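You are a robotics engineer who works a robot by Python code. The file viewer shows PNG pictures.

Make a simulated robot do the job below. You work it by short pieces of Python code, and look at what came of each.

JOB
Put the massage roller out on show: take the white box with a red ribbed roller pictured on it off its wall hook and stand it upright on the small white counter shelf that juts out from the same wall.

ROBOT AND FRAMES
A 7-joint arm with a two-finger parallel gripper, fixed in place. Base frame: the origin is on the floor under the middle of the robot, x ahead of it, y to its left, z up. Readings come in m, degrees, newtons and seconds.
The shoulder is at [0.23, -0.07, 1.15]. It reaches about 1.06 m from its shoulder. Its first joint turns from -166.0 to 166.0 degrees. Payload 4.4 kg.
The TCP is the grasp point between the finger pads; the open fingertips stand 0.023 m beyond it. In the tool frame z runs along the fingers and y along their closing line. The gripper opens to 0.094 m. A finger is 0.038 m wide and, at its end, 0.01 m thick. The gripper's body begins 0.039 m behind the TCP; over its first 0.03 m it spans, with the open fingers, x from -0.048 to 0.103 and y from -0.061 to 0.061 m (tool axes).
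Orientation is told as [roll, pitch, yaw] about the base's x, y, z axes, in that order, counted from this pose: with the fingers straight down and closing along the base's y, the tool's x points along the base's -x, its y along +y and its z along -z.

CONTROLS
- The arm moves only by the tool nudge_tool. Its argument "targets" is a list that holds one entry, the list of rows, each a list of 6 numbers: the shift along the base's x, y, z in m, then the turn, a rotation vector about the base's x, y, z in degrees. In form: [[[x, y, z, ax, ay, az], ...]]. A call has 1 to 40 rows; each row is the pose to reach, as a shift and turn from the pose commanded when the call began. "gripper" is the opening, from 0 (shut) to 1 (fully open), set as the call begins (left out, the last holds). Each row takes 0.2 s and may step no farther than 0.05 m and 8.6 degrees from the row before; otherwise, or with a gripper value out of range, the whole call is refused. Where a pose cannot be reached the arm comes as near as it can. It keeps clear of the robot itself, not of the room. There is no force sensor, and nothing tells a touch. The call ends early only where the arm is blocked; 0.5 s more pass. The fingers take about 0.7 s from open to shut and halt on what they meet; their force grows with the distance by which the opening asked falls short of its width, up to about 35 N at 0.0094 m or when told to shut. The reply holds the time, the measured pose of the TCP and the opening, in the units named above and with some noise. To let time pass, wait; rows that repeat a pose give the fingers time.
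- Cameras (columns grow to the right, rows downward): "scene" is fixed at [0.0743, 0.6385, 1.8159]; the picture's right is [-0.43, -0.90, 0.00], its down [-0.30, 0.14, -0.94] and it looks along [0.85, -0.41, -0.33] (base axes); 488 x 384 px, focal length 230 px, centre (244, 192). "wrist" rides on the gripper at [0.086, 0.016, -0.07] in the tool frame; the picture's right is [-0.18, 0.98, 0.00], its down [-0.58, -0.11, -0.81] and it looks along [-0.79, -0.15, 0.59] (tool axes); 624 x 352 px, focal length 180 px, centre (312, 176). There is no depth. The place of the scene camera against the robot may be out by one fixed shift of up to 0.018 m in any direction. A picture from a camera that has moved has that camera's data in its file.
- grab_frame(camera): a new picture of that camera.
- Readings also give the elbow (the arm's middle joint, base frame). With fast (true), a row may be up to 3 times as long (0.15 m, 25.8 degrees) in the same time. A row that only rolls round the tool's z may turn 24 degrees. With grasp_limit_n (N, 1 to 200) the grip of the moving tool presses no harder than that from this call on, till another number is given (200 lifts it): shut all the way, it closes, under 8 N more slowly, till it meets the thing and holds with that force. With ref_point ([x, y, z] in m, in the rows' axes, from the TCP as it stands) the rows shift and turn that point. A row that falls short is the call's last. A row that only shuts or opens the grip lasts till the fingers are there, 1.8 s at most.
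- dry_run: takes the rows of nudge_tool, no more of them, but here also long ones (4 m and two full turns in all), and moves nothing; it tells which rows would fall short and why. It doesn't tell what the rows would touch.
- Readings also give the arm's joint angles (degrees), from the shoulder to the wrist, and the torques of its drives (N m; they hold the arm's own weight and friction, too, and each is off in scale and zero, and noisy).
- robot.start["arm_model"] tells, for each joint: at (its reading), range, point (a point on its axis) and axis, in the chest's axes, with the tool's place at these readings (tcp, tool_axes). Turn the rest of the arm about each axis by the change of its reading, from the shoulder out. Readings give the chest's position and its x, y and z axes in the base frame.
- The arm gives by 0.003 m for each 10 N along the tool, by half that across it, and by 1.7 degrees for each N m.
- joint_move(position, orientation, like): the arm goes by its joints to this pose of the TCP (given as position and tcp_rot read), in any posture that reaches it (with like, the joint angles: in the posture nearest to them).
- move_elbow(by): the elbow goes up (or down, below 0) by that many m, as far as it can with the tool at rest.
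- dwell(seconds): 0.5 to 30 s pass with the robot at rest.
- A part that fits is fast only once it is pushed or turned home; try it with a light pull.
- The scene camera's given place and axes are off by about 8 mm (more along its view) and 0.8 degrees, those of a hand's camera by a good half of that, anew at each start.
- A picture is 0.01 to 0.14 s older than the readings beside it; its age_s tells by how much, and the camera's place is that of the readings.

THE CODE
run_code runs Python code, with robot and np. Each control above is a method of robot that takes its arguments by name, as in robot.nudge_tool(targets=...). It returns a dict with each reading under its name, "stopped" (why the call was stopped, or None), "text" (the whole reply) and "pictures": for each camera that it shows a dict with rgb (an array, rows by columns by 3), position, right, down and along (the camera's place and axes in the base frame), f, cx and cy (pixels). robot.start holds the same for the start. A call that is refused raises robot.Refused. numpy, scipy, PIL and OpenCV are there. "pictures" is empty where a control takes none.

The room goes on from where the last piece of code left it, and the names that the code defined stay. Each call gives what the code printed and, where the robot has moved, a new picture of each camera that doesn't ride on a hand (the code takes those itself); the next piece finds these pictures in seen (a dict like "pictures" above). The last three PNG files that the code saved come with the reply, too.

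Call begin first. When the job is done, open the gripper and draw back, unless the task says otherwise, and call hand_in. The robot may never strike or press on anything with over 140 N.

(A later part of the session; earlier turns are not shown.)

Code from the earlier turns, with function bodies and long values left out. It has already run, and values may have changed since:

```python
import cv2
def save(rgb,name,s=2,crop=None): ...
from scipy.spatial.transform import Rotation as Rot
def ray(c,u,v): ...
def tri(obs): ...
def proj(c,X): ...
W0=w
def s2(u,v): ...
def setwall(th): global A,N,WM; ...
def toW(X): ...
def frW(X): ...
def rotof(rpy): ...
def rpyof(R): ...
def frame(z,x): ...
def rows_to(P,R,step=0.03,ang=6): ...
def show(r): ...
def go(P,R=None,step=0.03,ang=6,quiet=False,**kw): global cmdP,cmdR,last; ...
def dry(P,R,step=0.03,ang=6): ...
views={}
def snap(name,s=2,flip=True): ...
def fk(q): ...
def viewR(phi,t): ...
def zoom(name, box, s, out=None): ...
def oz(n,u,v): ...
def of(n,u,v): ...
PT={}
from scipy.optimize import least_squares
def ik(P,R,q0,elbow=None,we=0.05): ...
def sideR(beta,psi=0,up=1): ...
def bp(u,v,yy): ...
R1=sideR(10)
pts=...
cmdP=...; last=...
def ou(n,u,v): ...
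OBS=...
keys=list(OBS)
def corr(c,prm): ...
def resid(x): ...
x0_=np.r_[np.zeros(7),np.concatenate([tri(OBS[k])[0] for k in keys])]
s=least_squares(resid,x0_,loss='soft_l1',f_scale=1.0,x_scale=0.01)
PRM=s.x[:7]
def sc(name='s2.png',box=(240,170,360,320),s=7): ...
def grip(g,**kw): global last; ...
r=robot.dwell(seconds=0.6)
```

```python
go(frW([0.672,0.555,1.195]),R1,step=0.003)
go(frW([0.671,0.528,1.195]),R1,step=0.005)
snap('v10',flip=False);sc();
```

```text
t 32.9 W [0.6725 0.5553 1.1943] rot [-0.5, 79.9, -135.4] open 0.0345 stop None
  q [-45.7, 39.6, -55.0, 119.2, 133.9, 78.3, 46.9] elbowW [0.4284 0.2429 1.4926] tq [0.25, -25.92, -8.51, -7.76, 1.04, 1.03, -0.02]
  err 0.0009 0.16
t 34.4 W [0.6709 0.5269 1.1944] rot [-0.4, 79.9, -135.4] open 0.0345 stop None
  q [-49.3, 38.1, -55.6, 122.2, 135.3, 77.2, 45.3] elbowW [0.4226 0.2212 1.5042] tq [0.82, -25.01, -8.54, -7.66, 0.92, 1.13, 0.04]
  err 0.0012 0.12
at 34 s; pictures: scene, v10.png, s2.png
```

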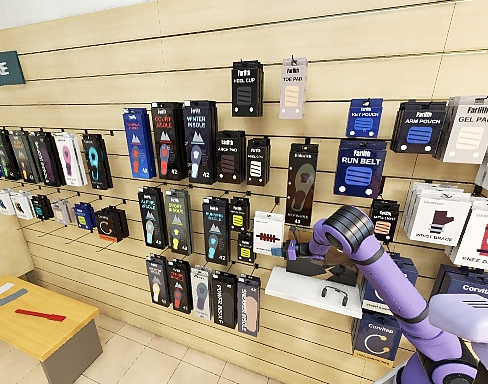

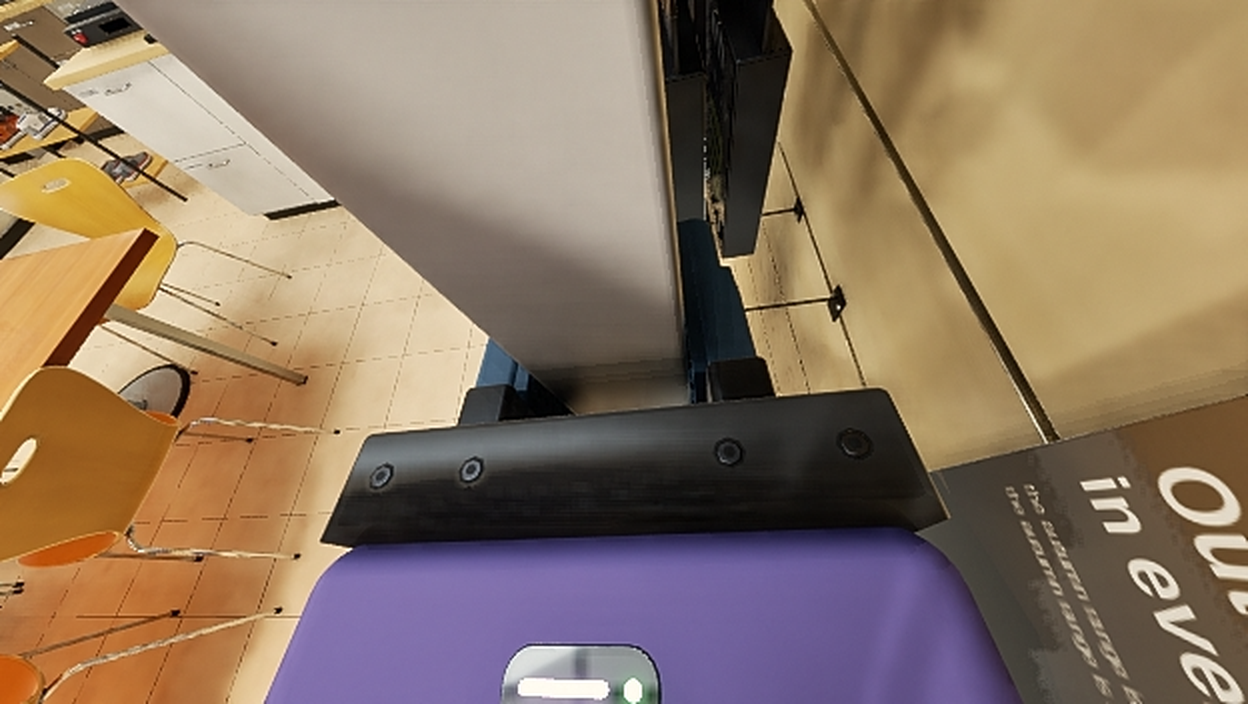

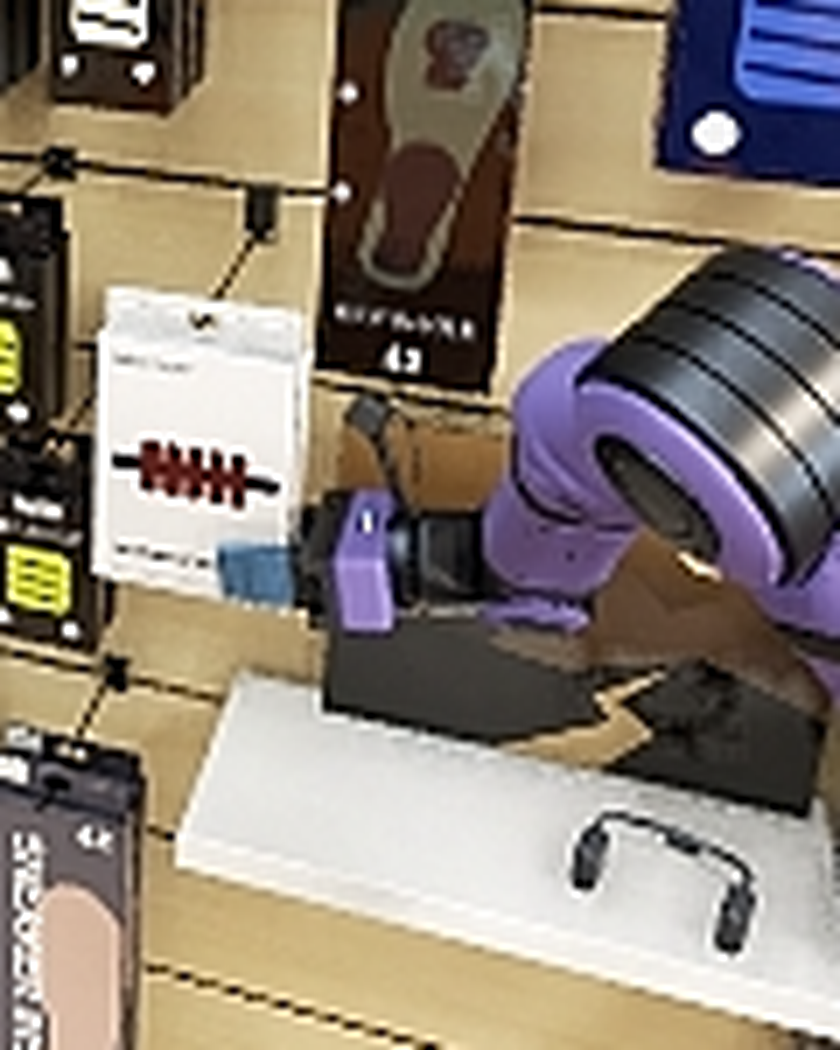

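```python
psi=np.radians(15);s_=0.0465
R2=sideR(10,15)
hub=np.array([0.7165,0.528])
def tcp_at(hub,psi,z,s=s_): return frW([hub[0]-s*np.cos(psi),hub[1]-s*np.sin(psi),z])
go(tcp_at(hub,psi,1.195),R2,step=0.004,ang=2)
go(tcp_at(hub,psi,1.1903),R2,step=0.002)
grip(0.45)
grip(0.62)
r=robot.dwell(seconds=1.0)
snap('v11',flip=False);sc();
```

```text
t 36.4 W [0.6714 0.5144 1.1942] rot [-0.7, 79.9, -150.5] open 0.0345 stop None
  q [-57.8, 36.6, -57.8, 126.6, 151.0, 64.7, 42.3] elbowW [0.4087 0.1826 1.5106] tq [0.56, -23.14, -8.44, -7.6, 0.99, 1.3, -0.06]
  err 0.0017 0.25
t 37.5 W [0.6721 0.5154 1.191 ] rot [-0.8, 80.0, -150.6] open 0.0345 stop None
  q [-57.4, 37.1, -57.4, 126.6, 151.3, 65.2, 42.2] elbowW [0.4142 0.1796 1.5065] tq [0.7, -23.21, -8.14, -8.08, 0.81, 1.29, 0.04]
  err 0.001 0.23
t 38.4 W [0.6719 0.5155 1.1909] rot [-0.9, 79.8, -150.6] open 0.0421 stop None
  q [-57.3, 37.1, -57.4, 126.6, 151.3, 65.2, 42.2] elbowW [0.4137 0.1841 1.5083] tq [0.52, -22.66, -8.21, -7.18, 0.71, 0.98, -0.06]
t 39.4 W [0.6714 0.5153 1.19  ] rot [-1.0, 79.8, -150.7] open 0.0584 stop None
  q [-57.4, 37.0, -57.4, 126.6, 151.2, 65.0, 42.3] elbowW [0.4108 0.1816 1.5086] tq [0.38, -22.8, -7.9, -6.89, 0.74, 0.95, -0.01]
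at 40 s; pictures: scene, v11.png, s2.png
```

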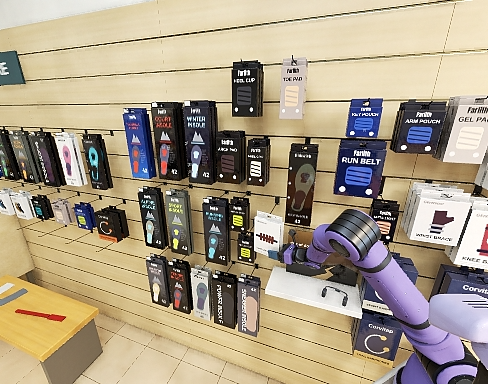

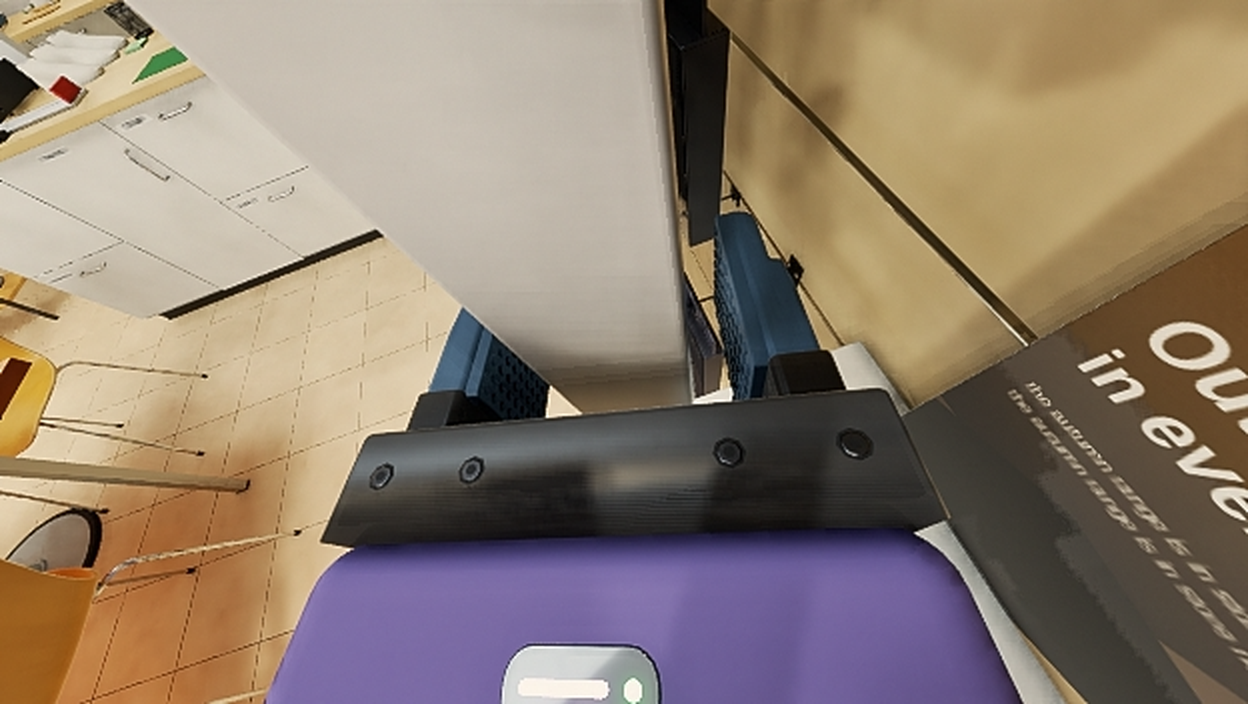

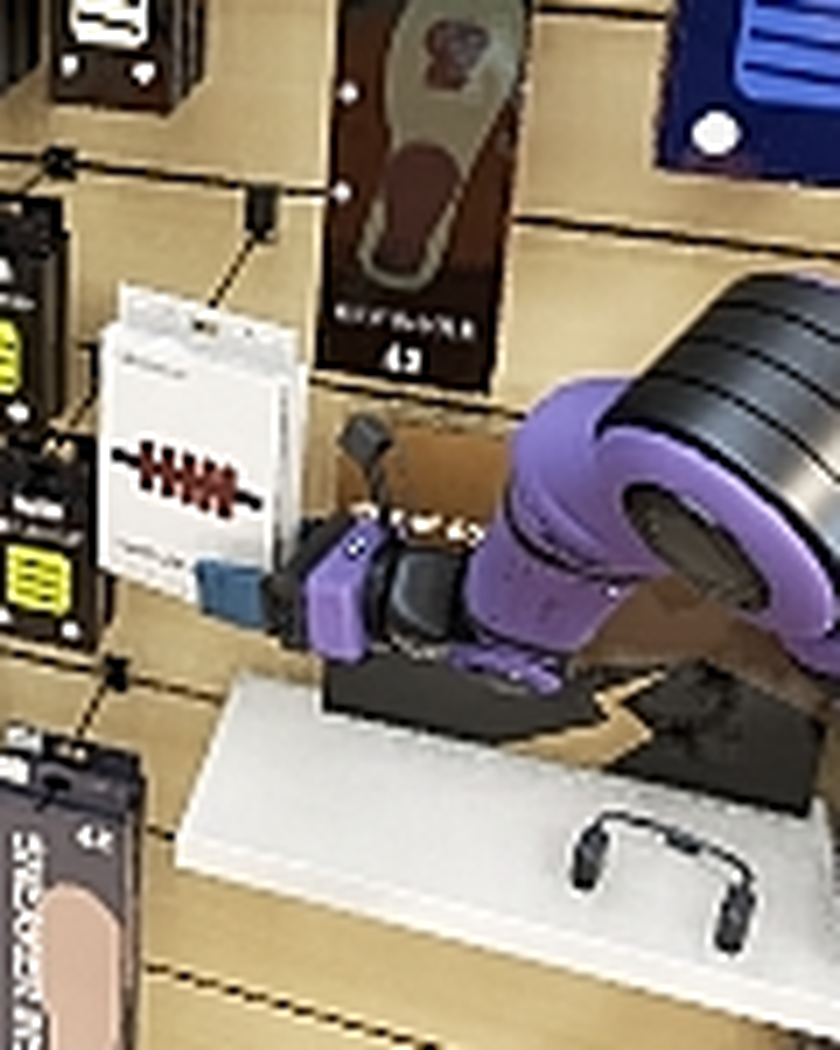

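```python
go(tcp_at(hub,psi,1.252,s=0.0455),R2,step=0.008)
snap('v12',flip=False);sc();
```

```text
t 42.4 W [0.6727 0.5155 1.252 ] rot [-0.9, 79.8, -150.7] open 0.0584 stop None
  q [-60.8, 29.7, -60.9, 124.4, 145.5, 57.2, 44.3] elbowW [0.3623 0.1804 1.5453] tq [0.17, -19.96, -7.32, -8.57, 0.63, 0.91, -0.01]
  err 0.0008 0.32
at 42 s; pictures: scene, v12.png, s2.png
```

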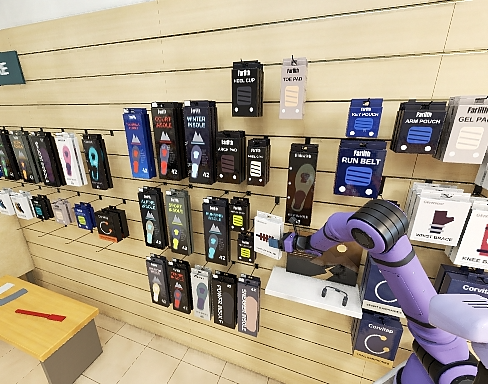

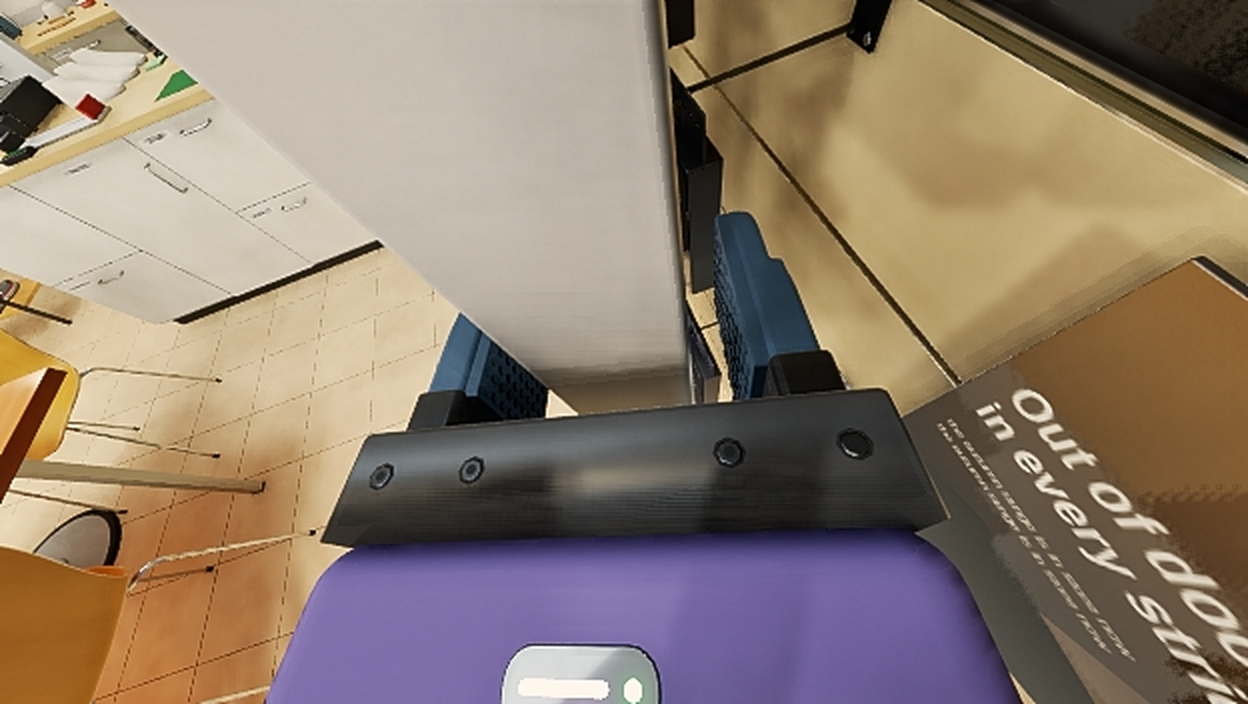

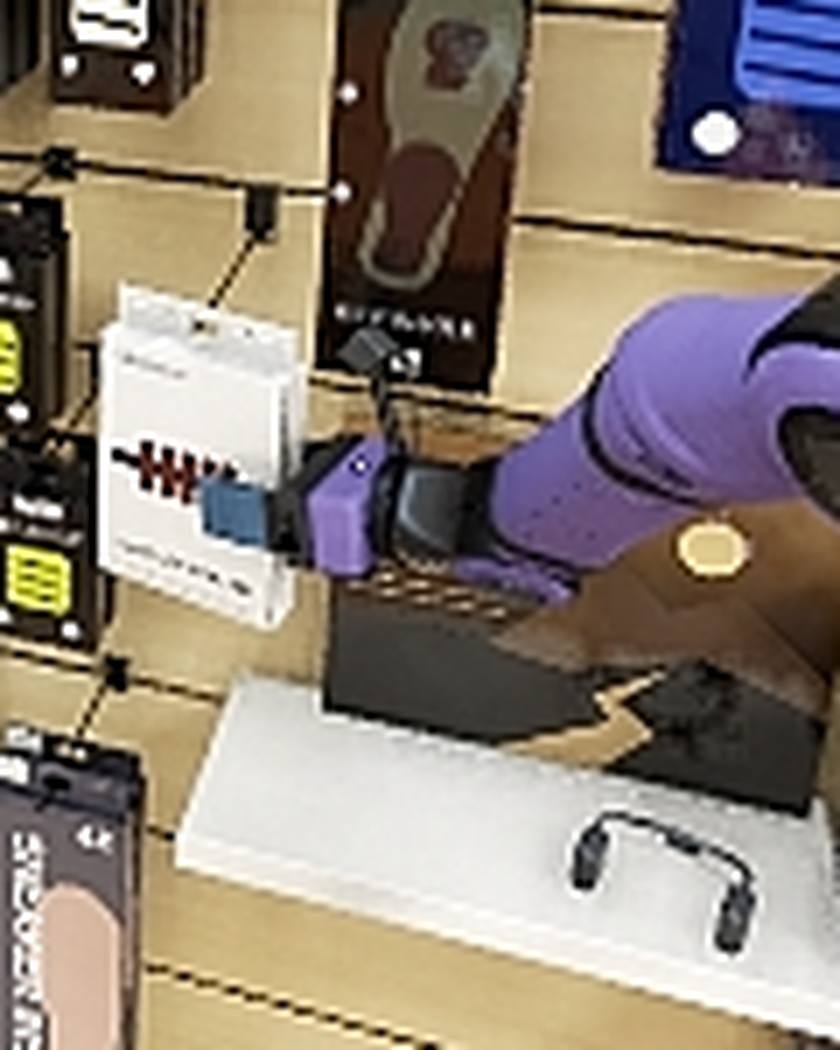

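```python
grip(0.0,grasp_limit_n=22)
r=robot.dwell(seconds=0.5);show(r)
snap('v13',flip=False)
Pg=cmdP.copy()
def path(offs,base,**kw):
    global cmdP,last
    rows=[list(map(float,np.r_[base+frW(o)-cmdP,0,0,0])) for o in offs]
    r=robot.nudge_tool(targets=[rows],**kw);last=r;show(r)
    tgt=base+frW(offs[-1]);print('err',np.array(r['position'])-tgt)
    cmdP=tgt if not r['stopped'] else np.array(r['position']);return r
path([(0,0,0.002),(0,0,0.0045),(0,-0.004,0.0048),(0,-0.008,0.0055),(0,-0.011,0.0072),(0,-0.014,0.0092),(0,-0.017,0.0112)],Pg)
sc('s1.png',(245,195,305,270),12)
path([(0,-0.020,0.013),(0,-0.023,0.0145),(0,-0.027,0.0155),(0,-0.032,0.016),(0,-0.038,0.016),(0,-0.045,0.016)],Pg)
snap('v14',flip=False);sc();
```

```text
t 44.1 W [0.6739 0.515  1.251 ] rot [0.6, 79.8, -149.1] open 0.0346 stop None
  q [-61.0, 29.7, -60.9, 124.5, 145.7, 57.2, 43.9] elbowW [0.3639 0.1798 1.5437] tq [0.69, -19.41, -6.87, -7.61, 0.61, 0.74, 0.03]
t 44.6 W [0.6739 0.5151 1.251 ] rot [0.9, 79.8, -149.0] open 0.0346 stop None
  q [-61.0, 29.7, -60.9, 124.5, 145.7, 57.2, 43.9] elbowW [0.3639 0.1798 1.5437] tq [0.66, -19.42, -7.1, -8.06, 0.55, 0.71, 0.04]
t 46.4 W [0.6718 0.4979 1.264 ] rot [0.5, 79.8, -149.4] open 0.0346 stop None
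  q [-64.1, 27.0, -61.8, 125.3, 146.2, 54.2, 42.7] elbowW [0.3439 0.1711 1.5582] tq [0.6, -19.77, -6.85, -9.61, 0.87, 1.2, -0.07]
err [-0.0015  0.0003  0.0008]
t 48.1 W [0.6741 0.4709 1.2685] rot [-0.6, 79.9, -150.6] open 0.0346 stop None
  q [-69.2, 25.4, -63.3, 127.0, 149.2, 51.9, 40.6] elbowW [0.3266 0.1589 1.565 ] tq [0.05, -19.0, -6.54, -9.08, 0.8, 1.19, -0.02]
err [0.0008 0.0013 0.0005]
at 48 s; pictures: scene, s1.png, v14.png, s2.png
```

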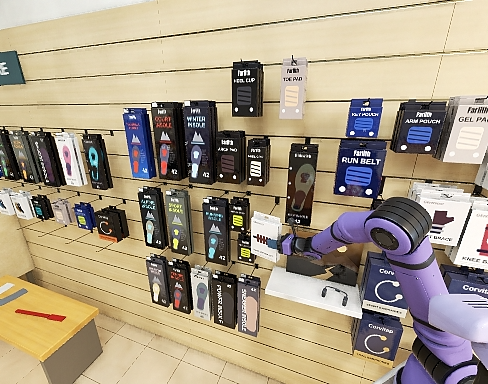

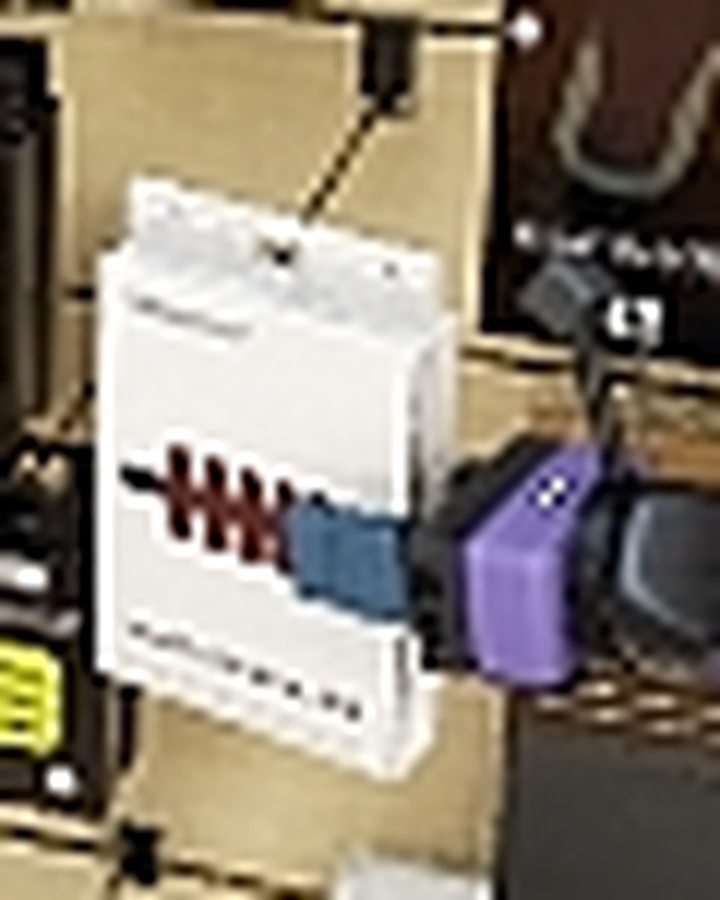

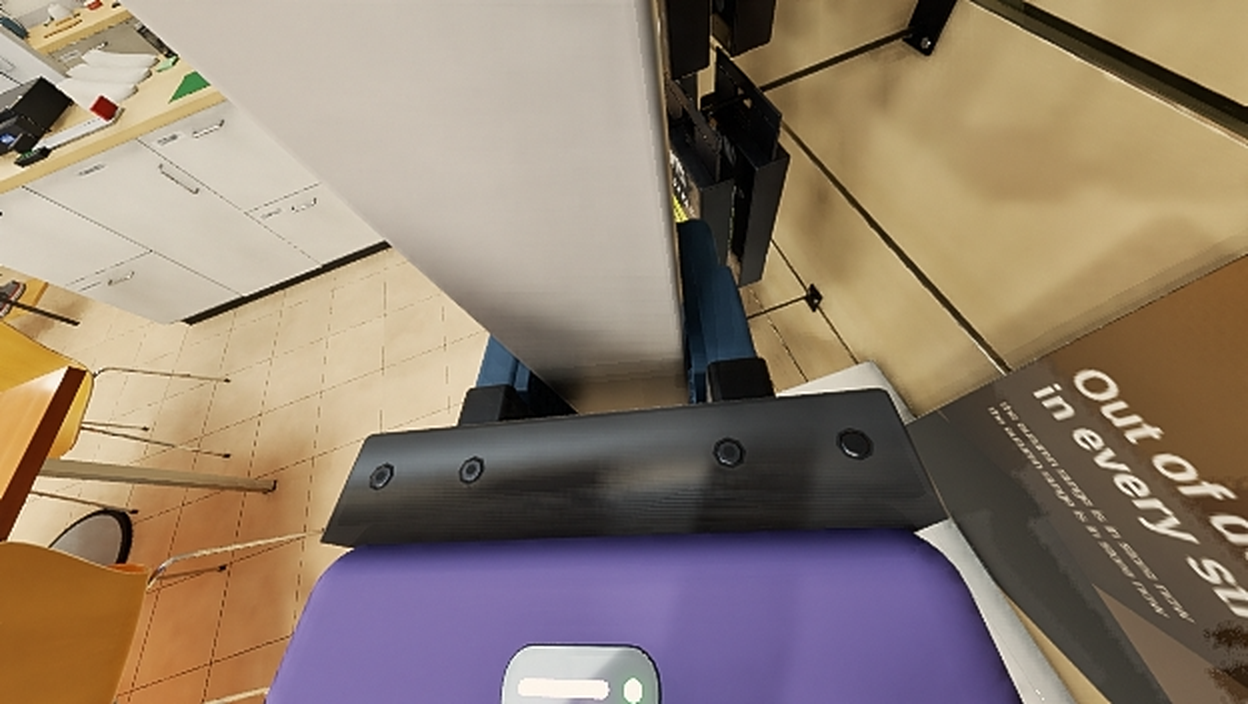

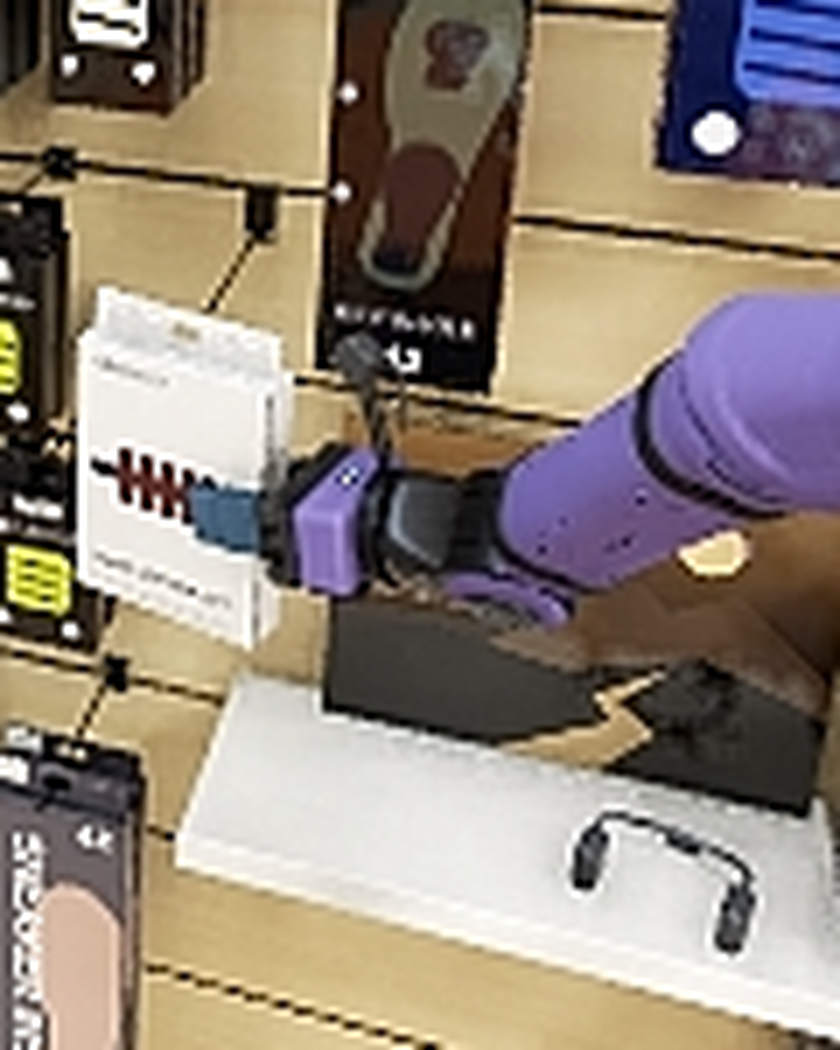

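```python
go(frW([0.665,0.43,1.262]),R2,step=0.012)
go(frW([0.63,0.43,1.13]),sideR(10,8),step=0.015)
snap('v15',flip=False);sc();
def edge(n,p0,p1,hw=5,sign=None):
    g=np.asarray(views[n]['rgb']).astype(float)
    p0=np.array(p0)/2;p1=np.array(p1)/2;t=(p1-p0)/np.linalg.norm(p1-p0);nn=np.array([-t[1],t[0]])
    from scipy.ndimage import map_coordinates
    P=[]
    for s in np.linspace(0,1,40):
        c=p0+(p1-p0)*s;ks=np.arange(-hw,hw+.01,0.25);q=c+np.outer(ks,nn)
        v=np.stack([map_coordinates(g[...,i],[q[:,1]-.5,q[:,0]-.5],order=1) for i in range(3)],1)
        gr=np.linalg.norm(v[4:]-v[:-4],axis=1);i=gr.argmax();P.append(c+ks[i+2]*nn)
    P=np.array(P,np.float32);vx,vy,x,y=cv2.fitLine(P,cv2.DIST_HUBER,0.3,0.01,0.01).ravel()
    return [np.array([x,y])+np.array([vx,vy])*((p-[x,y])@[vx,vy]) for p in (p0,p1)]
def plane(n,e):
    c=corr(views[n],PRM);m=np.cross(ray(c,*e[0])[1],ray(c,*e[1])[1]);return m/np.linalg.norm(m)
for n,a,b in [('v8',(130,35),(420,285)),('v9',(135,25),(480,325)),('v11',(150,25),(460,300)),('v12',(140,25),(450,300)),('v13',(140,25),(480,325)),('v14',(145,25),(480,322)),('v15',(145,25),(480,322))]:
    e1=edge(n,a,b,7);e2=edge(n,(660,20),(680,215),6)
    m1=plane(n,e1);m2=plane(n,e2);v=np.cross(m1,m2);v/=np.linalg.norm(v)*np.sign(v[2])
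    print(n,(np.array(e1)*2).round(1).tolist(),(np.array(e2)*2).round(1).tolist(),'axis tilt u,d deg',np.degrees(toW(v)[:2]))
```

```text
t 49.5 W [0.6657 0.4299 1.262 ] rot [-0.6, 79.9, -150.5] open 0.0346 stop None
  q [-76.0, 23.1, -64.7, 131.0, 154.8, 50.4, 35.5] elbowW [0.3062 0.1394 1.5722] tq [0.82, -16.98, -5.98, -9.79, 0.56, 1.24, 0.02]
  err 0.0008 0.17
t 51.9 W [0.6308 0.4296 1.1295] rot [0.6, 80.1, -142.6] open 0.0346 stop None
  q [-62.0, 40.4, -54.9, 138.3, 155.6, 78.8, 35.7] elbowW [0.4315 0.1499 1.4888] tq [0.3, -23.35, -8.05, -5.02, 0.72, 1.21, 0.01]
  err 0.001 0.24
v8 [[128.4, 36.9], [420.6, 284.2]] [[665.8, 19.6], [680.4, 215.0]] axis tilt u,d deg [-0.0026 -0.3024]
v9 [[136.8, 22.9], [478.2, 327.0]] [[658.8, 20.1], [676.3, 215.3]] axis tilt u,d deg [ 0.4323 -0.4197]
v11 [[150.4, 24.6], [458.2, 302.0]] [[665.0, 19.6], [680.1, 215.0]] axis tilt u,d deg [ 0.091  -0.3246]
v12 [[136.2, 29.4], [448.8, 301.4]] [[666.0, 19.6], [680.7, 215.0]] axis tilt u,d deg [ 0.1148 -0.4666]
v13 [[141.7, 23.1], [480.2, 324.8]] [[658.3, 20.1], [675.7, 215.4]] axis tilt u,d deg [ 0.1392 -0.4519]
v14 [[144.5, 25.5], [478.8, 323.4]] [[658.1, 20.2], [678.0, 215.2]] axis tilt u,d deg [ 1.071  -0.9051]
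v15 [[145.0, 25.0], [478.7, 323.4]] [[659.2, 20.1], [674.9, 215.4]] axis tilt u,d deg [-0.589  -0.1615]
at 52 s; pictures: scene, v15.png, s2.png
```

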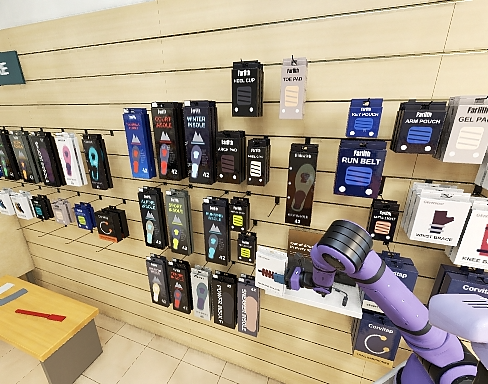

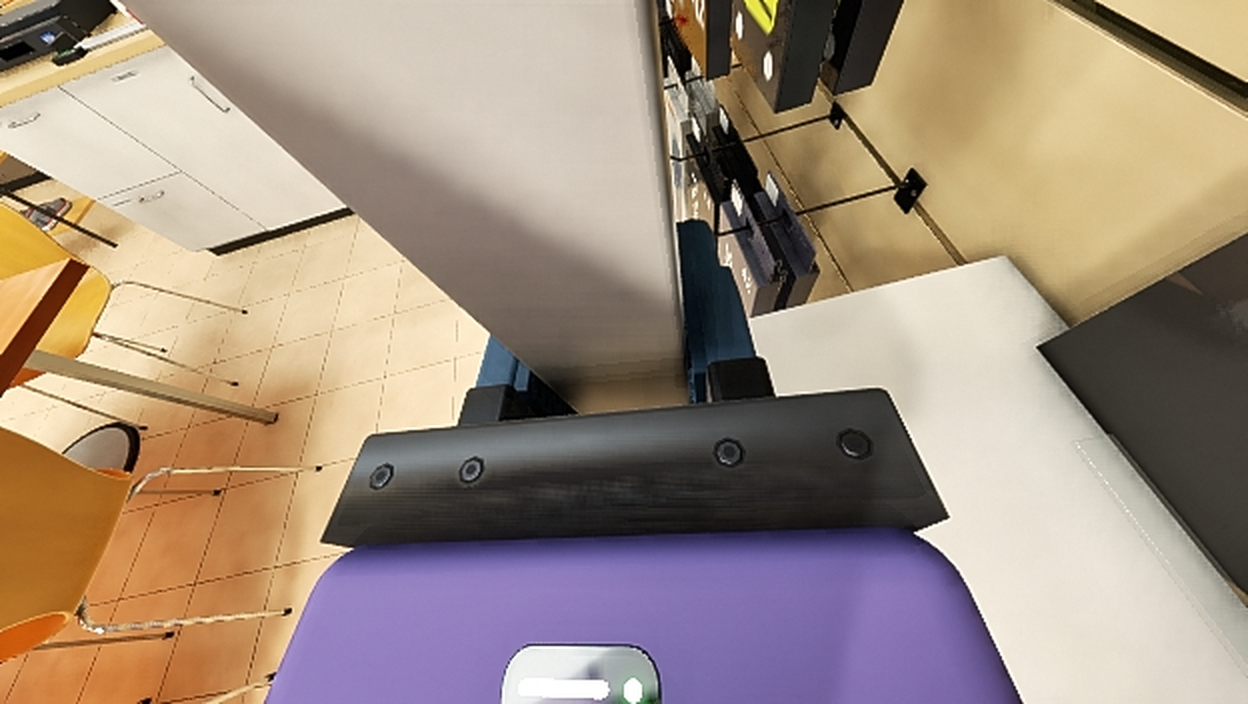

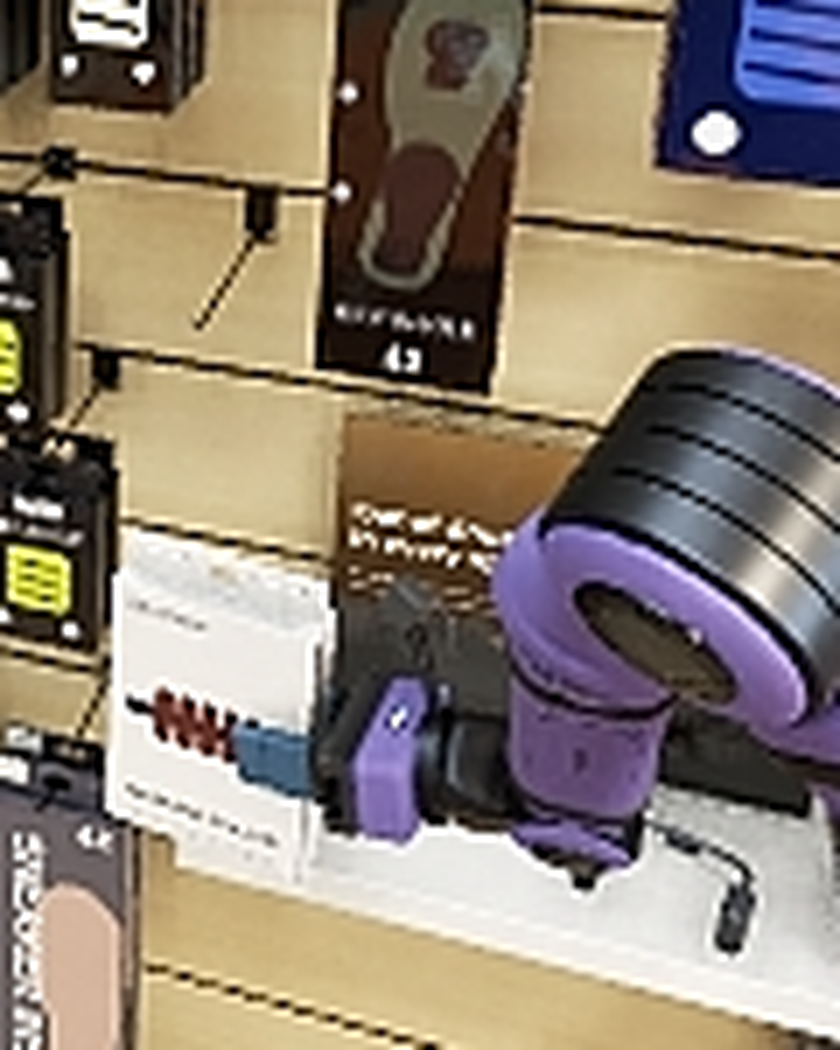

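```python
OBS['shBL'].append(ou('v15',1003,257));OBS['posterBL'].append(ou('v15',1037,347));OBS['sneakHookPlate'].append(ou('v15',911,191))
OBS['shBL'].append(ou('v14',873,362));OBS['posterTL'].append(ou('v12',1198,258))
def BA():
    global PRM,keys
    keys=list(OBS)
    x0_=np.r_[PRM,np.concatenate([tri(OBS[k])[0] for k in keys])]
    s=least_squares(resid,x0_,loss='soft_l1',f_scale=1.0,x_scale=0.01);PRM=s.x[:7];print(PRM[:3],np.degrees(PRM[3:6]),PRM[6])
    for i,k in enumerate(keys):
        PT[k]=s.x[7+3*i:10+3*i]
        if k in('FBR','FBL','BBR','shFL','shFR','shBL','posterBL','posterBR','hpL','hpR','posterTL'):print(k,toW(PT[k]),[round(float(np.linalg.norm(proj(corr(c,PRM),PT[k])-[u,v])),1) for c,u,v in OBS[k]])
BA()
def onz(n,u,v,z):
    o,d=ray(corr(views[n],PRM),u/2,v/2);return toW(o+d*(z-o[2])/d[2])
print('acrylic foot',onz('v15',1075,440,0.962))
R3=sideR(10,0)
dry(frW([0.575,0.578,1.05]),R3)
go(frW([0.585,0.48,1.10]),R3,step=0.015,ang=3)
go(frW([0.575,0.578,1.085]),R3,step=0.012)
snap('v16',flip=False);sc(box=(250,200,400,330));
```

```text
[0.0007 0.0017 0.0045] [-0.2057 -0.3599  0.2149] -0.003113667563844785
FBR [0.6511 0.5385 1.1587] [1.0, 0.9, 1.1, 1.2, 1.3, 0.9]
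FBL [0.7873 0.5381 1.1573] [0.6, 0.1, 0.5, 0.5, 0.2]
BBR [0.6498 0.5704 1.1587] [1.5, 1.2, 0.3, 0.5]
posterTL [0.6424 0.6797 1.2313] [0.5, 0.2, 0.1]
shFL [0.7154 0.5093 0.9566] [0.6, 0.9, 0.6, 0.1]
shFR [0.272  0.5095 0.9634] [0.3, 0.2]
shBL [0.7169 0.7125 0.9553] [0.6, 0.5, 1.2, 1.1, 1.9, 1.8]
posterBL [0.6424 0.6819 0.9608] [0.1, 0.2, 0.8, 0.6, 0.6, 0.6]
posterBR [0.2822 0.6854 0.9601] [0.5, 0.7, 0.6, 0.3]
hpL [0.4379 0.5525 0.9612] [0.1, 0.1]
hpR [0.3435 0.5278 0.9613] [0.1, 0.1]
acrylic foot [0.5837 0.6627 0.962 ]
every row is in reach
t 53.4 W [0.5844 0.4781 1.1015] rot [-0.4, 79.9, -135.1] open 0.0346 stop None
  q [-49.3, 46.8, -55.0, 137.7, 141.8, 95.3, 34.9] elbowW [0.4692 0.2181 1.4529] tq [1.72, -25.2, -8.19, -3.72, 0.84, 1.2, -0.06]
  err 0.0025 0.32
t 55.5 W [0.5757 0.5799 1.0833] rot [-0.5, 79.9, -135.3] open 0.0346 stop None
  q [-34.9, 50.9, -51.7, 127.5, 135.5, 97.7, 36.1] elbowW [0.4781 0.307  1.4239] tq [-0.37, -27.81, -8.96, -3.98, 0.94, 1.19, -0.1]
  err 0.0026 0.23
at 56 s; pictures: scene, v16.png, s2.png
```

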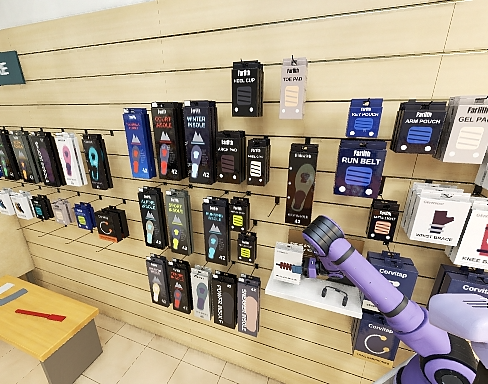

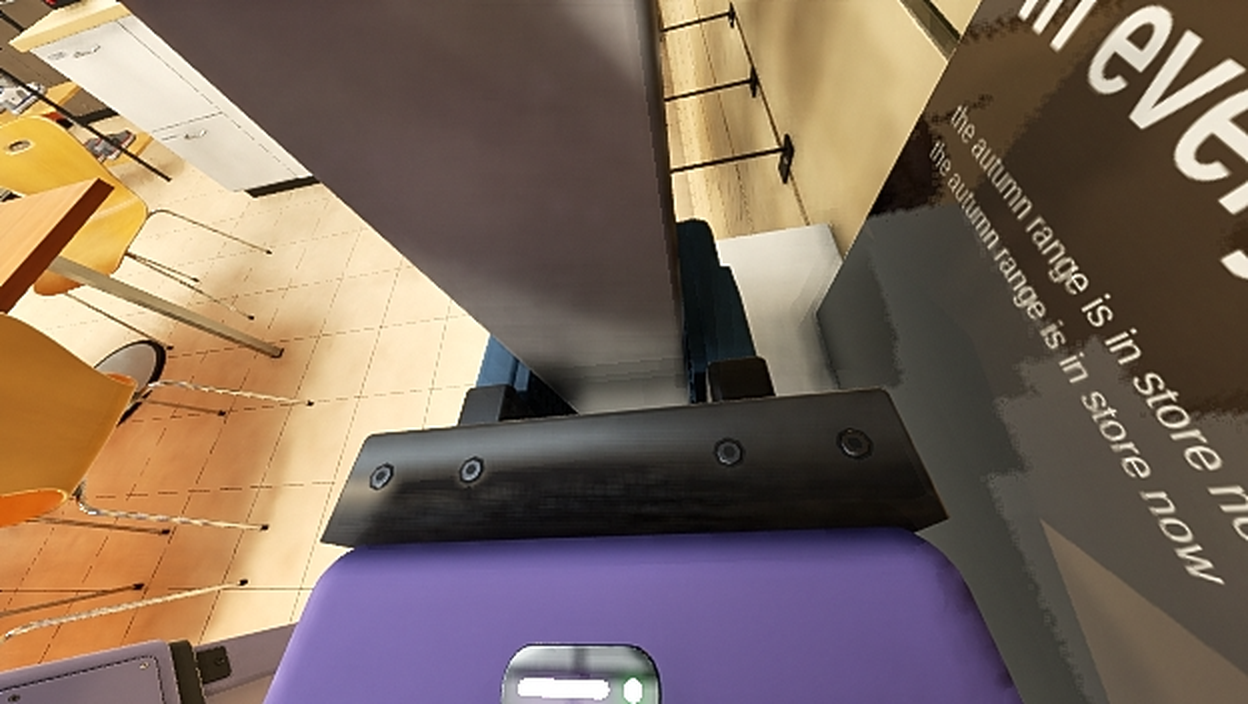

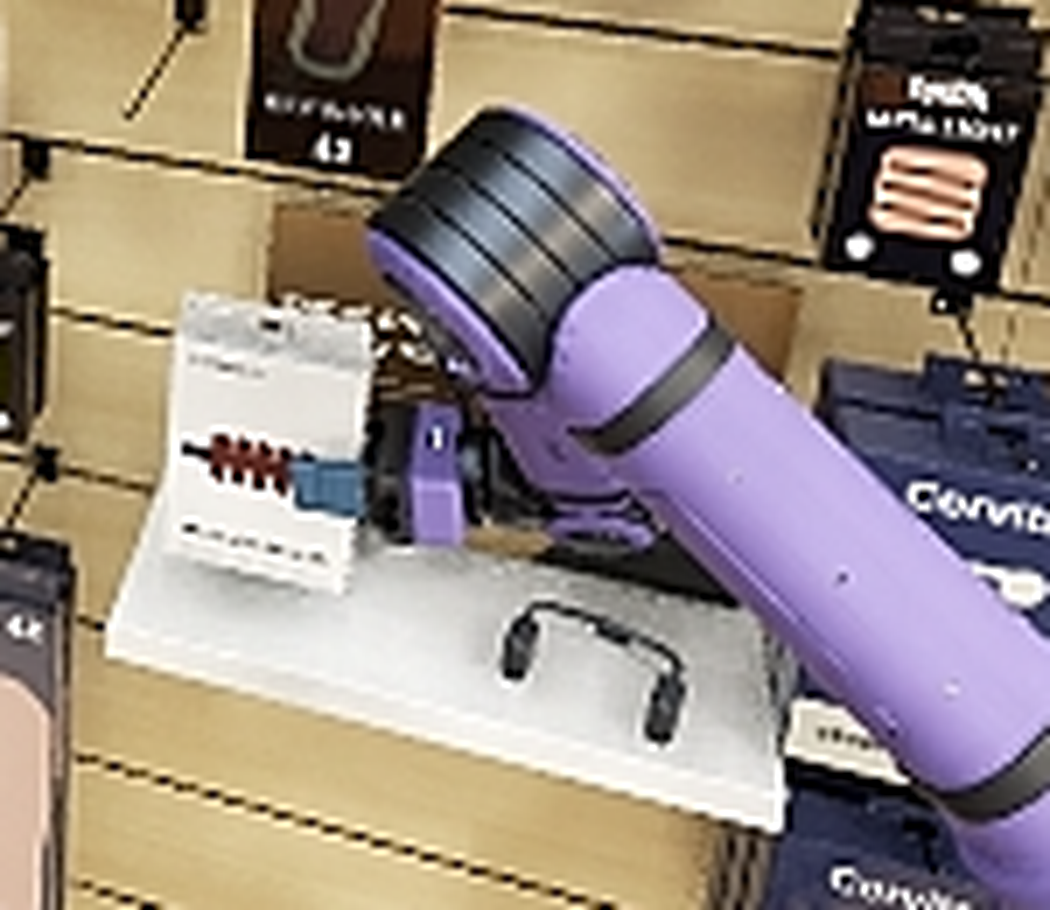

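```python
go(frW([0.575,0.578,1.064]),R3,step=0.005,quiet=True)
def probe(z):
    r=go(frW([0.575,0.578,z]),R3,step=0.002,quiet=True)
    T=[r['joint torques']];Pz=[r['position'][2]]
    for i in range(3):
        g=robot.grab_frame(camera='wrist')
        if 'joint torques' in g:T.append(g['joint torques']);Pz.append(g['position'][2])
    views['tmp']=g['pictures']['wrist']
    e=edge('tmp',(145,25),(480,322),7)
    T=np.mean(T,0);print(z,round(np.mean(Pz),4),T.round(2),(np.array(e)*2).round(1).tolist());return T
T0=probe(1.062)
for z in (1.060,1.058,1.056,1.0545,1.053,1.0515,1.050):
    T=probe(z)
    if np.hypot(T[4]-T0[4],T[5]-T0[5])>0.45: print('touch');break
snap('v17',flip=False);sc(box=(255,225,375,325),s=9);
```

```text
1.062 1.061 [  0.16 -28.82  -8.84  -3.29   0.84   1.29  -0.05] [[145.2, 24.8], [478.9, 323.3]]
1.06 1.0597 [  0.54 -28.35  -8.6   -3.88   0.86   1.22  -0.04] [[145.2, 24.8], [478.7, 323.4]]
1.058 1.0589 [  0.46 -28.24  -8.48  -3.78   0.9    1.29  -0.02] [[145.2, 24.8], [478.7, 323.4]]
1.056 1.0569 [  0.32 -28.26  -8.72  -3.8    0.89   1.28  -0.05] [[145.2, 24.8], [478.7, 323.5]]
1.0545 1.0551 [  0.77 -28.58  -8.27  -3.74   0.84   1.38  -0.07] [[145.2, 24.8], [478.7, 323.4]]
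1.053 1.0535 [  0.77 -27.41  -8.25  -3.     0.71   1.09  -0.04] [[145.2, 24.7], [478.8, 323.4]]
1.0515 1.0535 [  2.32 -23.16  -7.8   -2.46   0.37  -0.41  -0.23] [[145.1, 24.9], [478.8, 323.4]]
touch
at 61 s; pictures: scene, v17.png, s2.png
```

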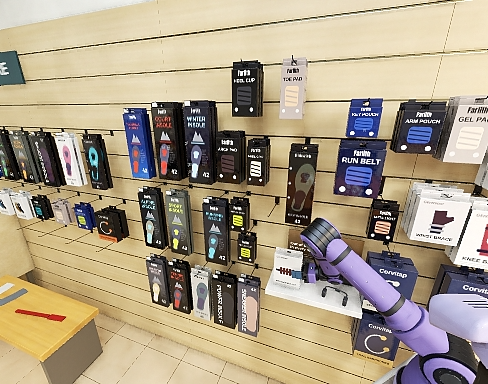

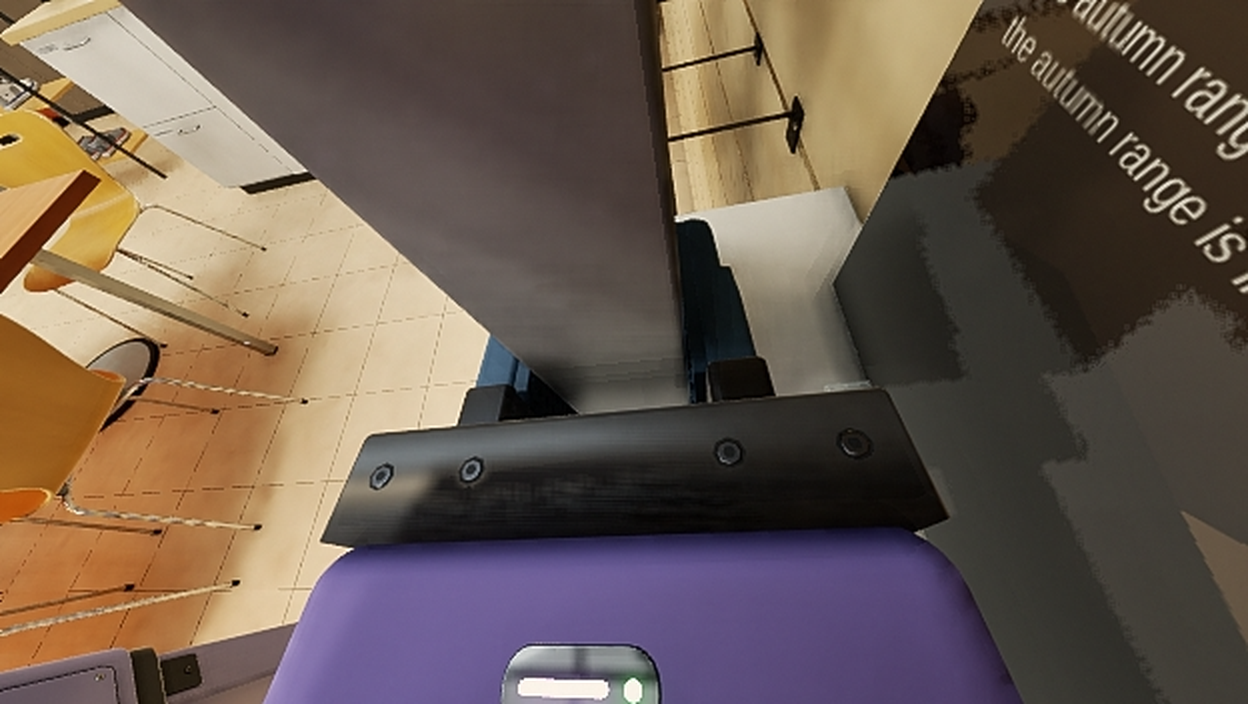

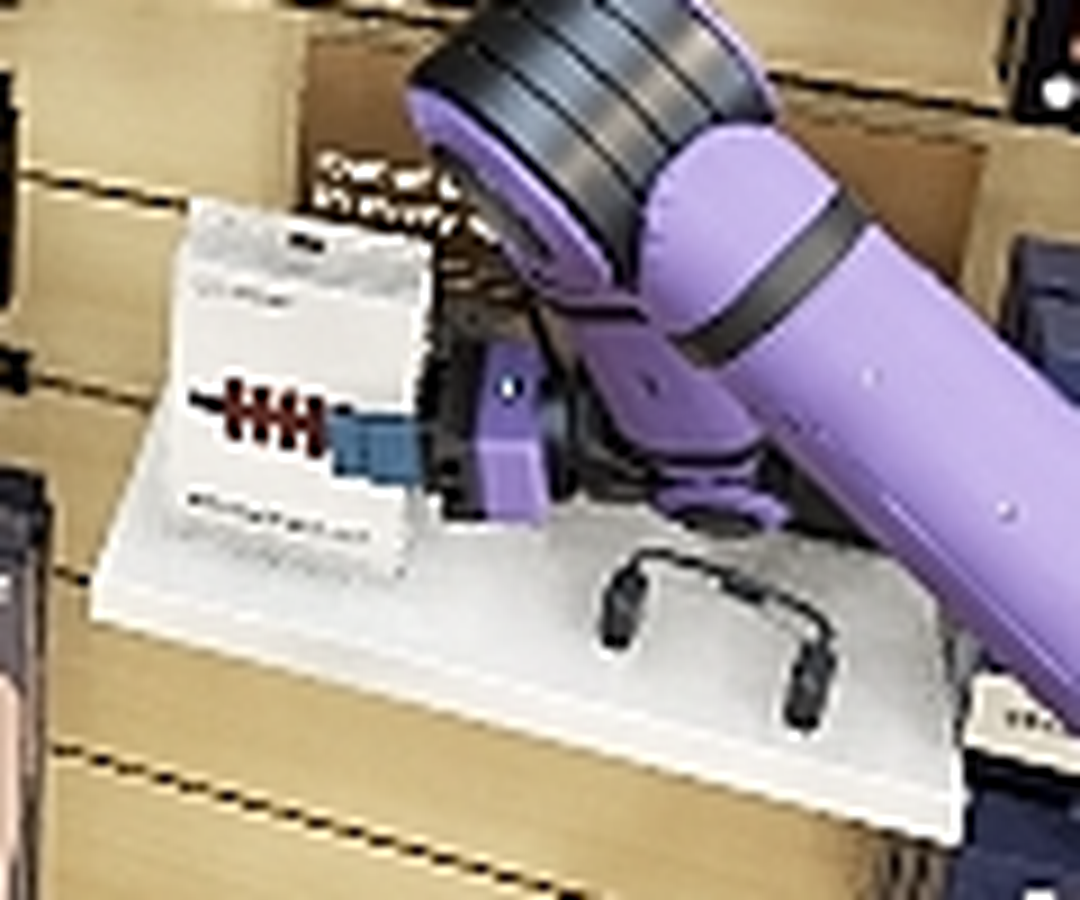

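```python
go(frW([0.575,0.578,1.0527]),R3,step=0.002)
grip(0.42);grip(0.6);grip(0.95)
robot.dwell(seconds=1.0)
snap('v18',flip=False);sc(box=(255,225,375,325),s=9)
q=np.array(last['joint angles'])
for Pw,ps in [([0.537,0.575,1.075],8),([0.522,0.565,1.10],16),([0.525,0.51,1.21],16),([0.63,0.42,1.25],16),([0.72,0.33,1.27],16)]:
    q,e,pp=ik(frW(Pw),sideR(10,ps),q);print(Pw,q.round(0),round(e,4),toW(pp[3]).round(2),toW(pp[5]).round(2))
```

```text
t 61.3 W [0.5754 0.5771 1.0534] rot [-0.5, 79.7, -135.5] open 0.0346 stop None
  q [-32.4, 53.1, -47.7, 127.2, 136.9, 98.2, 33.0] elbowW [0.4862 0.3278 1.4065] tq [-0.03, -26.58, -7.95, -2.87, 0.56, 0.77, 0.02]
  err 0.0012 0.31
t 62.3 W [0.575  0.577  1.0533] rot [-0.5, 79.7, -135.4] open 0.0393 stop None
  q [-32.3, 53.2, -47.6, 127.3, 136.8, 98.3, 32.9] elbowW [0.4862 0.3278 1.4065] tq [0.6, -27.81, -8.64, -3.15, 0.65, 1.06, -0.04]
t 63.3 W [0.5754 0.5769 1.053 ] rot [-1.9, 80.1, -136.7] open 0.0562 stop None
  q [-32.1, 53.3, -47.3, 127.2, 137.1, 98.6, 32.9] elbowW [0.4856 0.3299 1.4056] tq [0.2, -27.56, -8.4, -3.24, 0.66, 1.09, -0.02]
t 64.3 W [0.5749 0.577  1.0528] rot [0.8, 80.2, -134.2] open 0.0893 stop None
  q [-32.1, 53.3, -47.3, 127.3, 137.2, 98.8, 32.5] elbowW [0.4874 0.3311 1.4059] tq [0.81, -27.83, -8.38, -3.31, 0.6, 1.1, -0.05]
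[0.537, 0.575, 1.075] [-33.  49. -50. 134. 141.  96.  32.] 0.0 [0.47 0.32 1.43] [0.36 0.55 1.11]
[0.522, 0.565, 1.1] [-37.  44. -51. 139. 146.  91.  33.] 0.0 [0.45 0.29 1.47] [0.35 0.52 1.13]
[0.525, 0.51, 1.21] [-52.  21. -59. 143. 141.  70.  30.] 0.0 [0.3  0.22 1.58] [0.36 0.46 1.24]
[0.63, 0.42, 1.25] [-71.  16. -56. 137. 160.  51.  24.] 0.0 [0.27 0.18 1.59] [0.46 0.37 1.28]
[0.72, 0.33, 1.27] [-96.  35. -76. 127. 164.  43.  45.] 0.0 [0.32 0.02 1.53] [0.55 0.28 1.3 ]
at 65 s; pictures: scene, v18.png, s2.png
```

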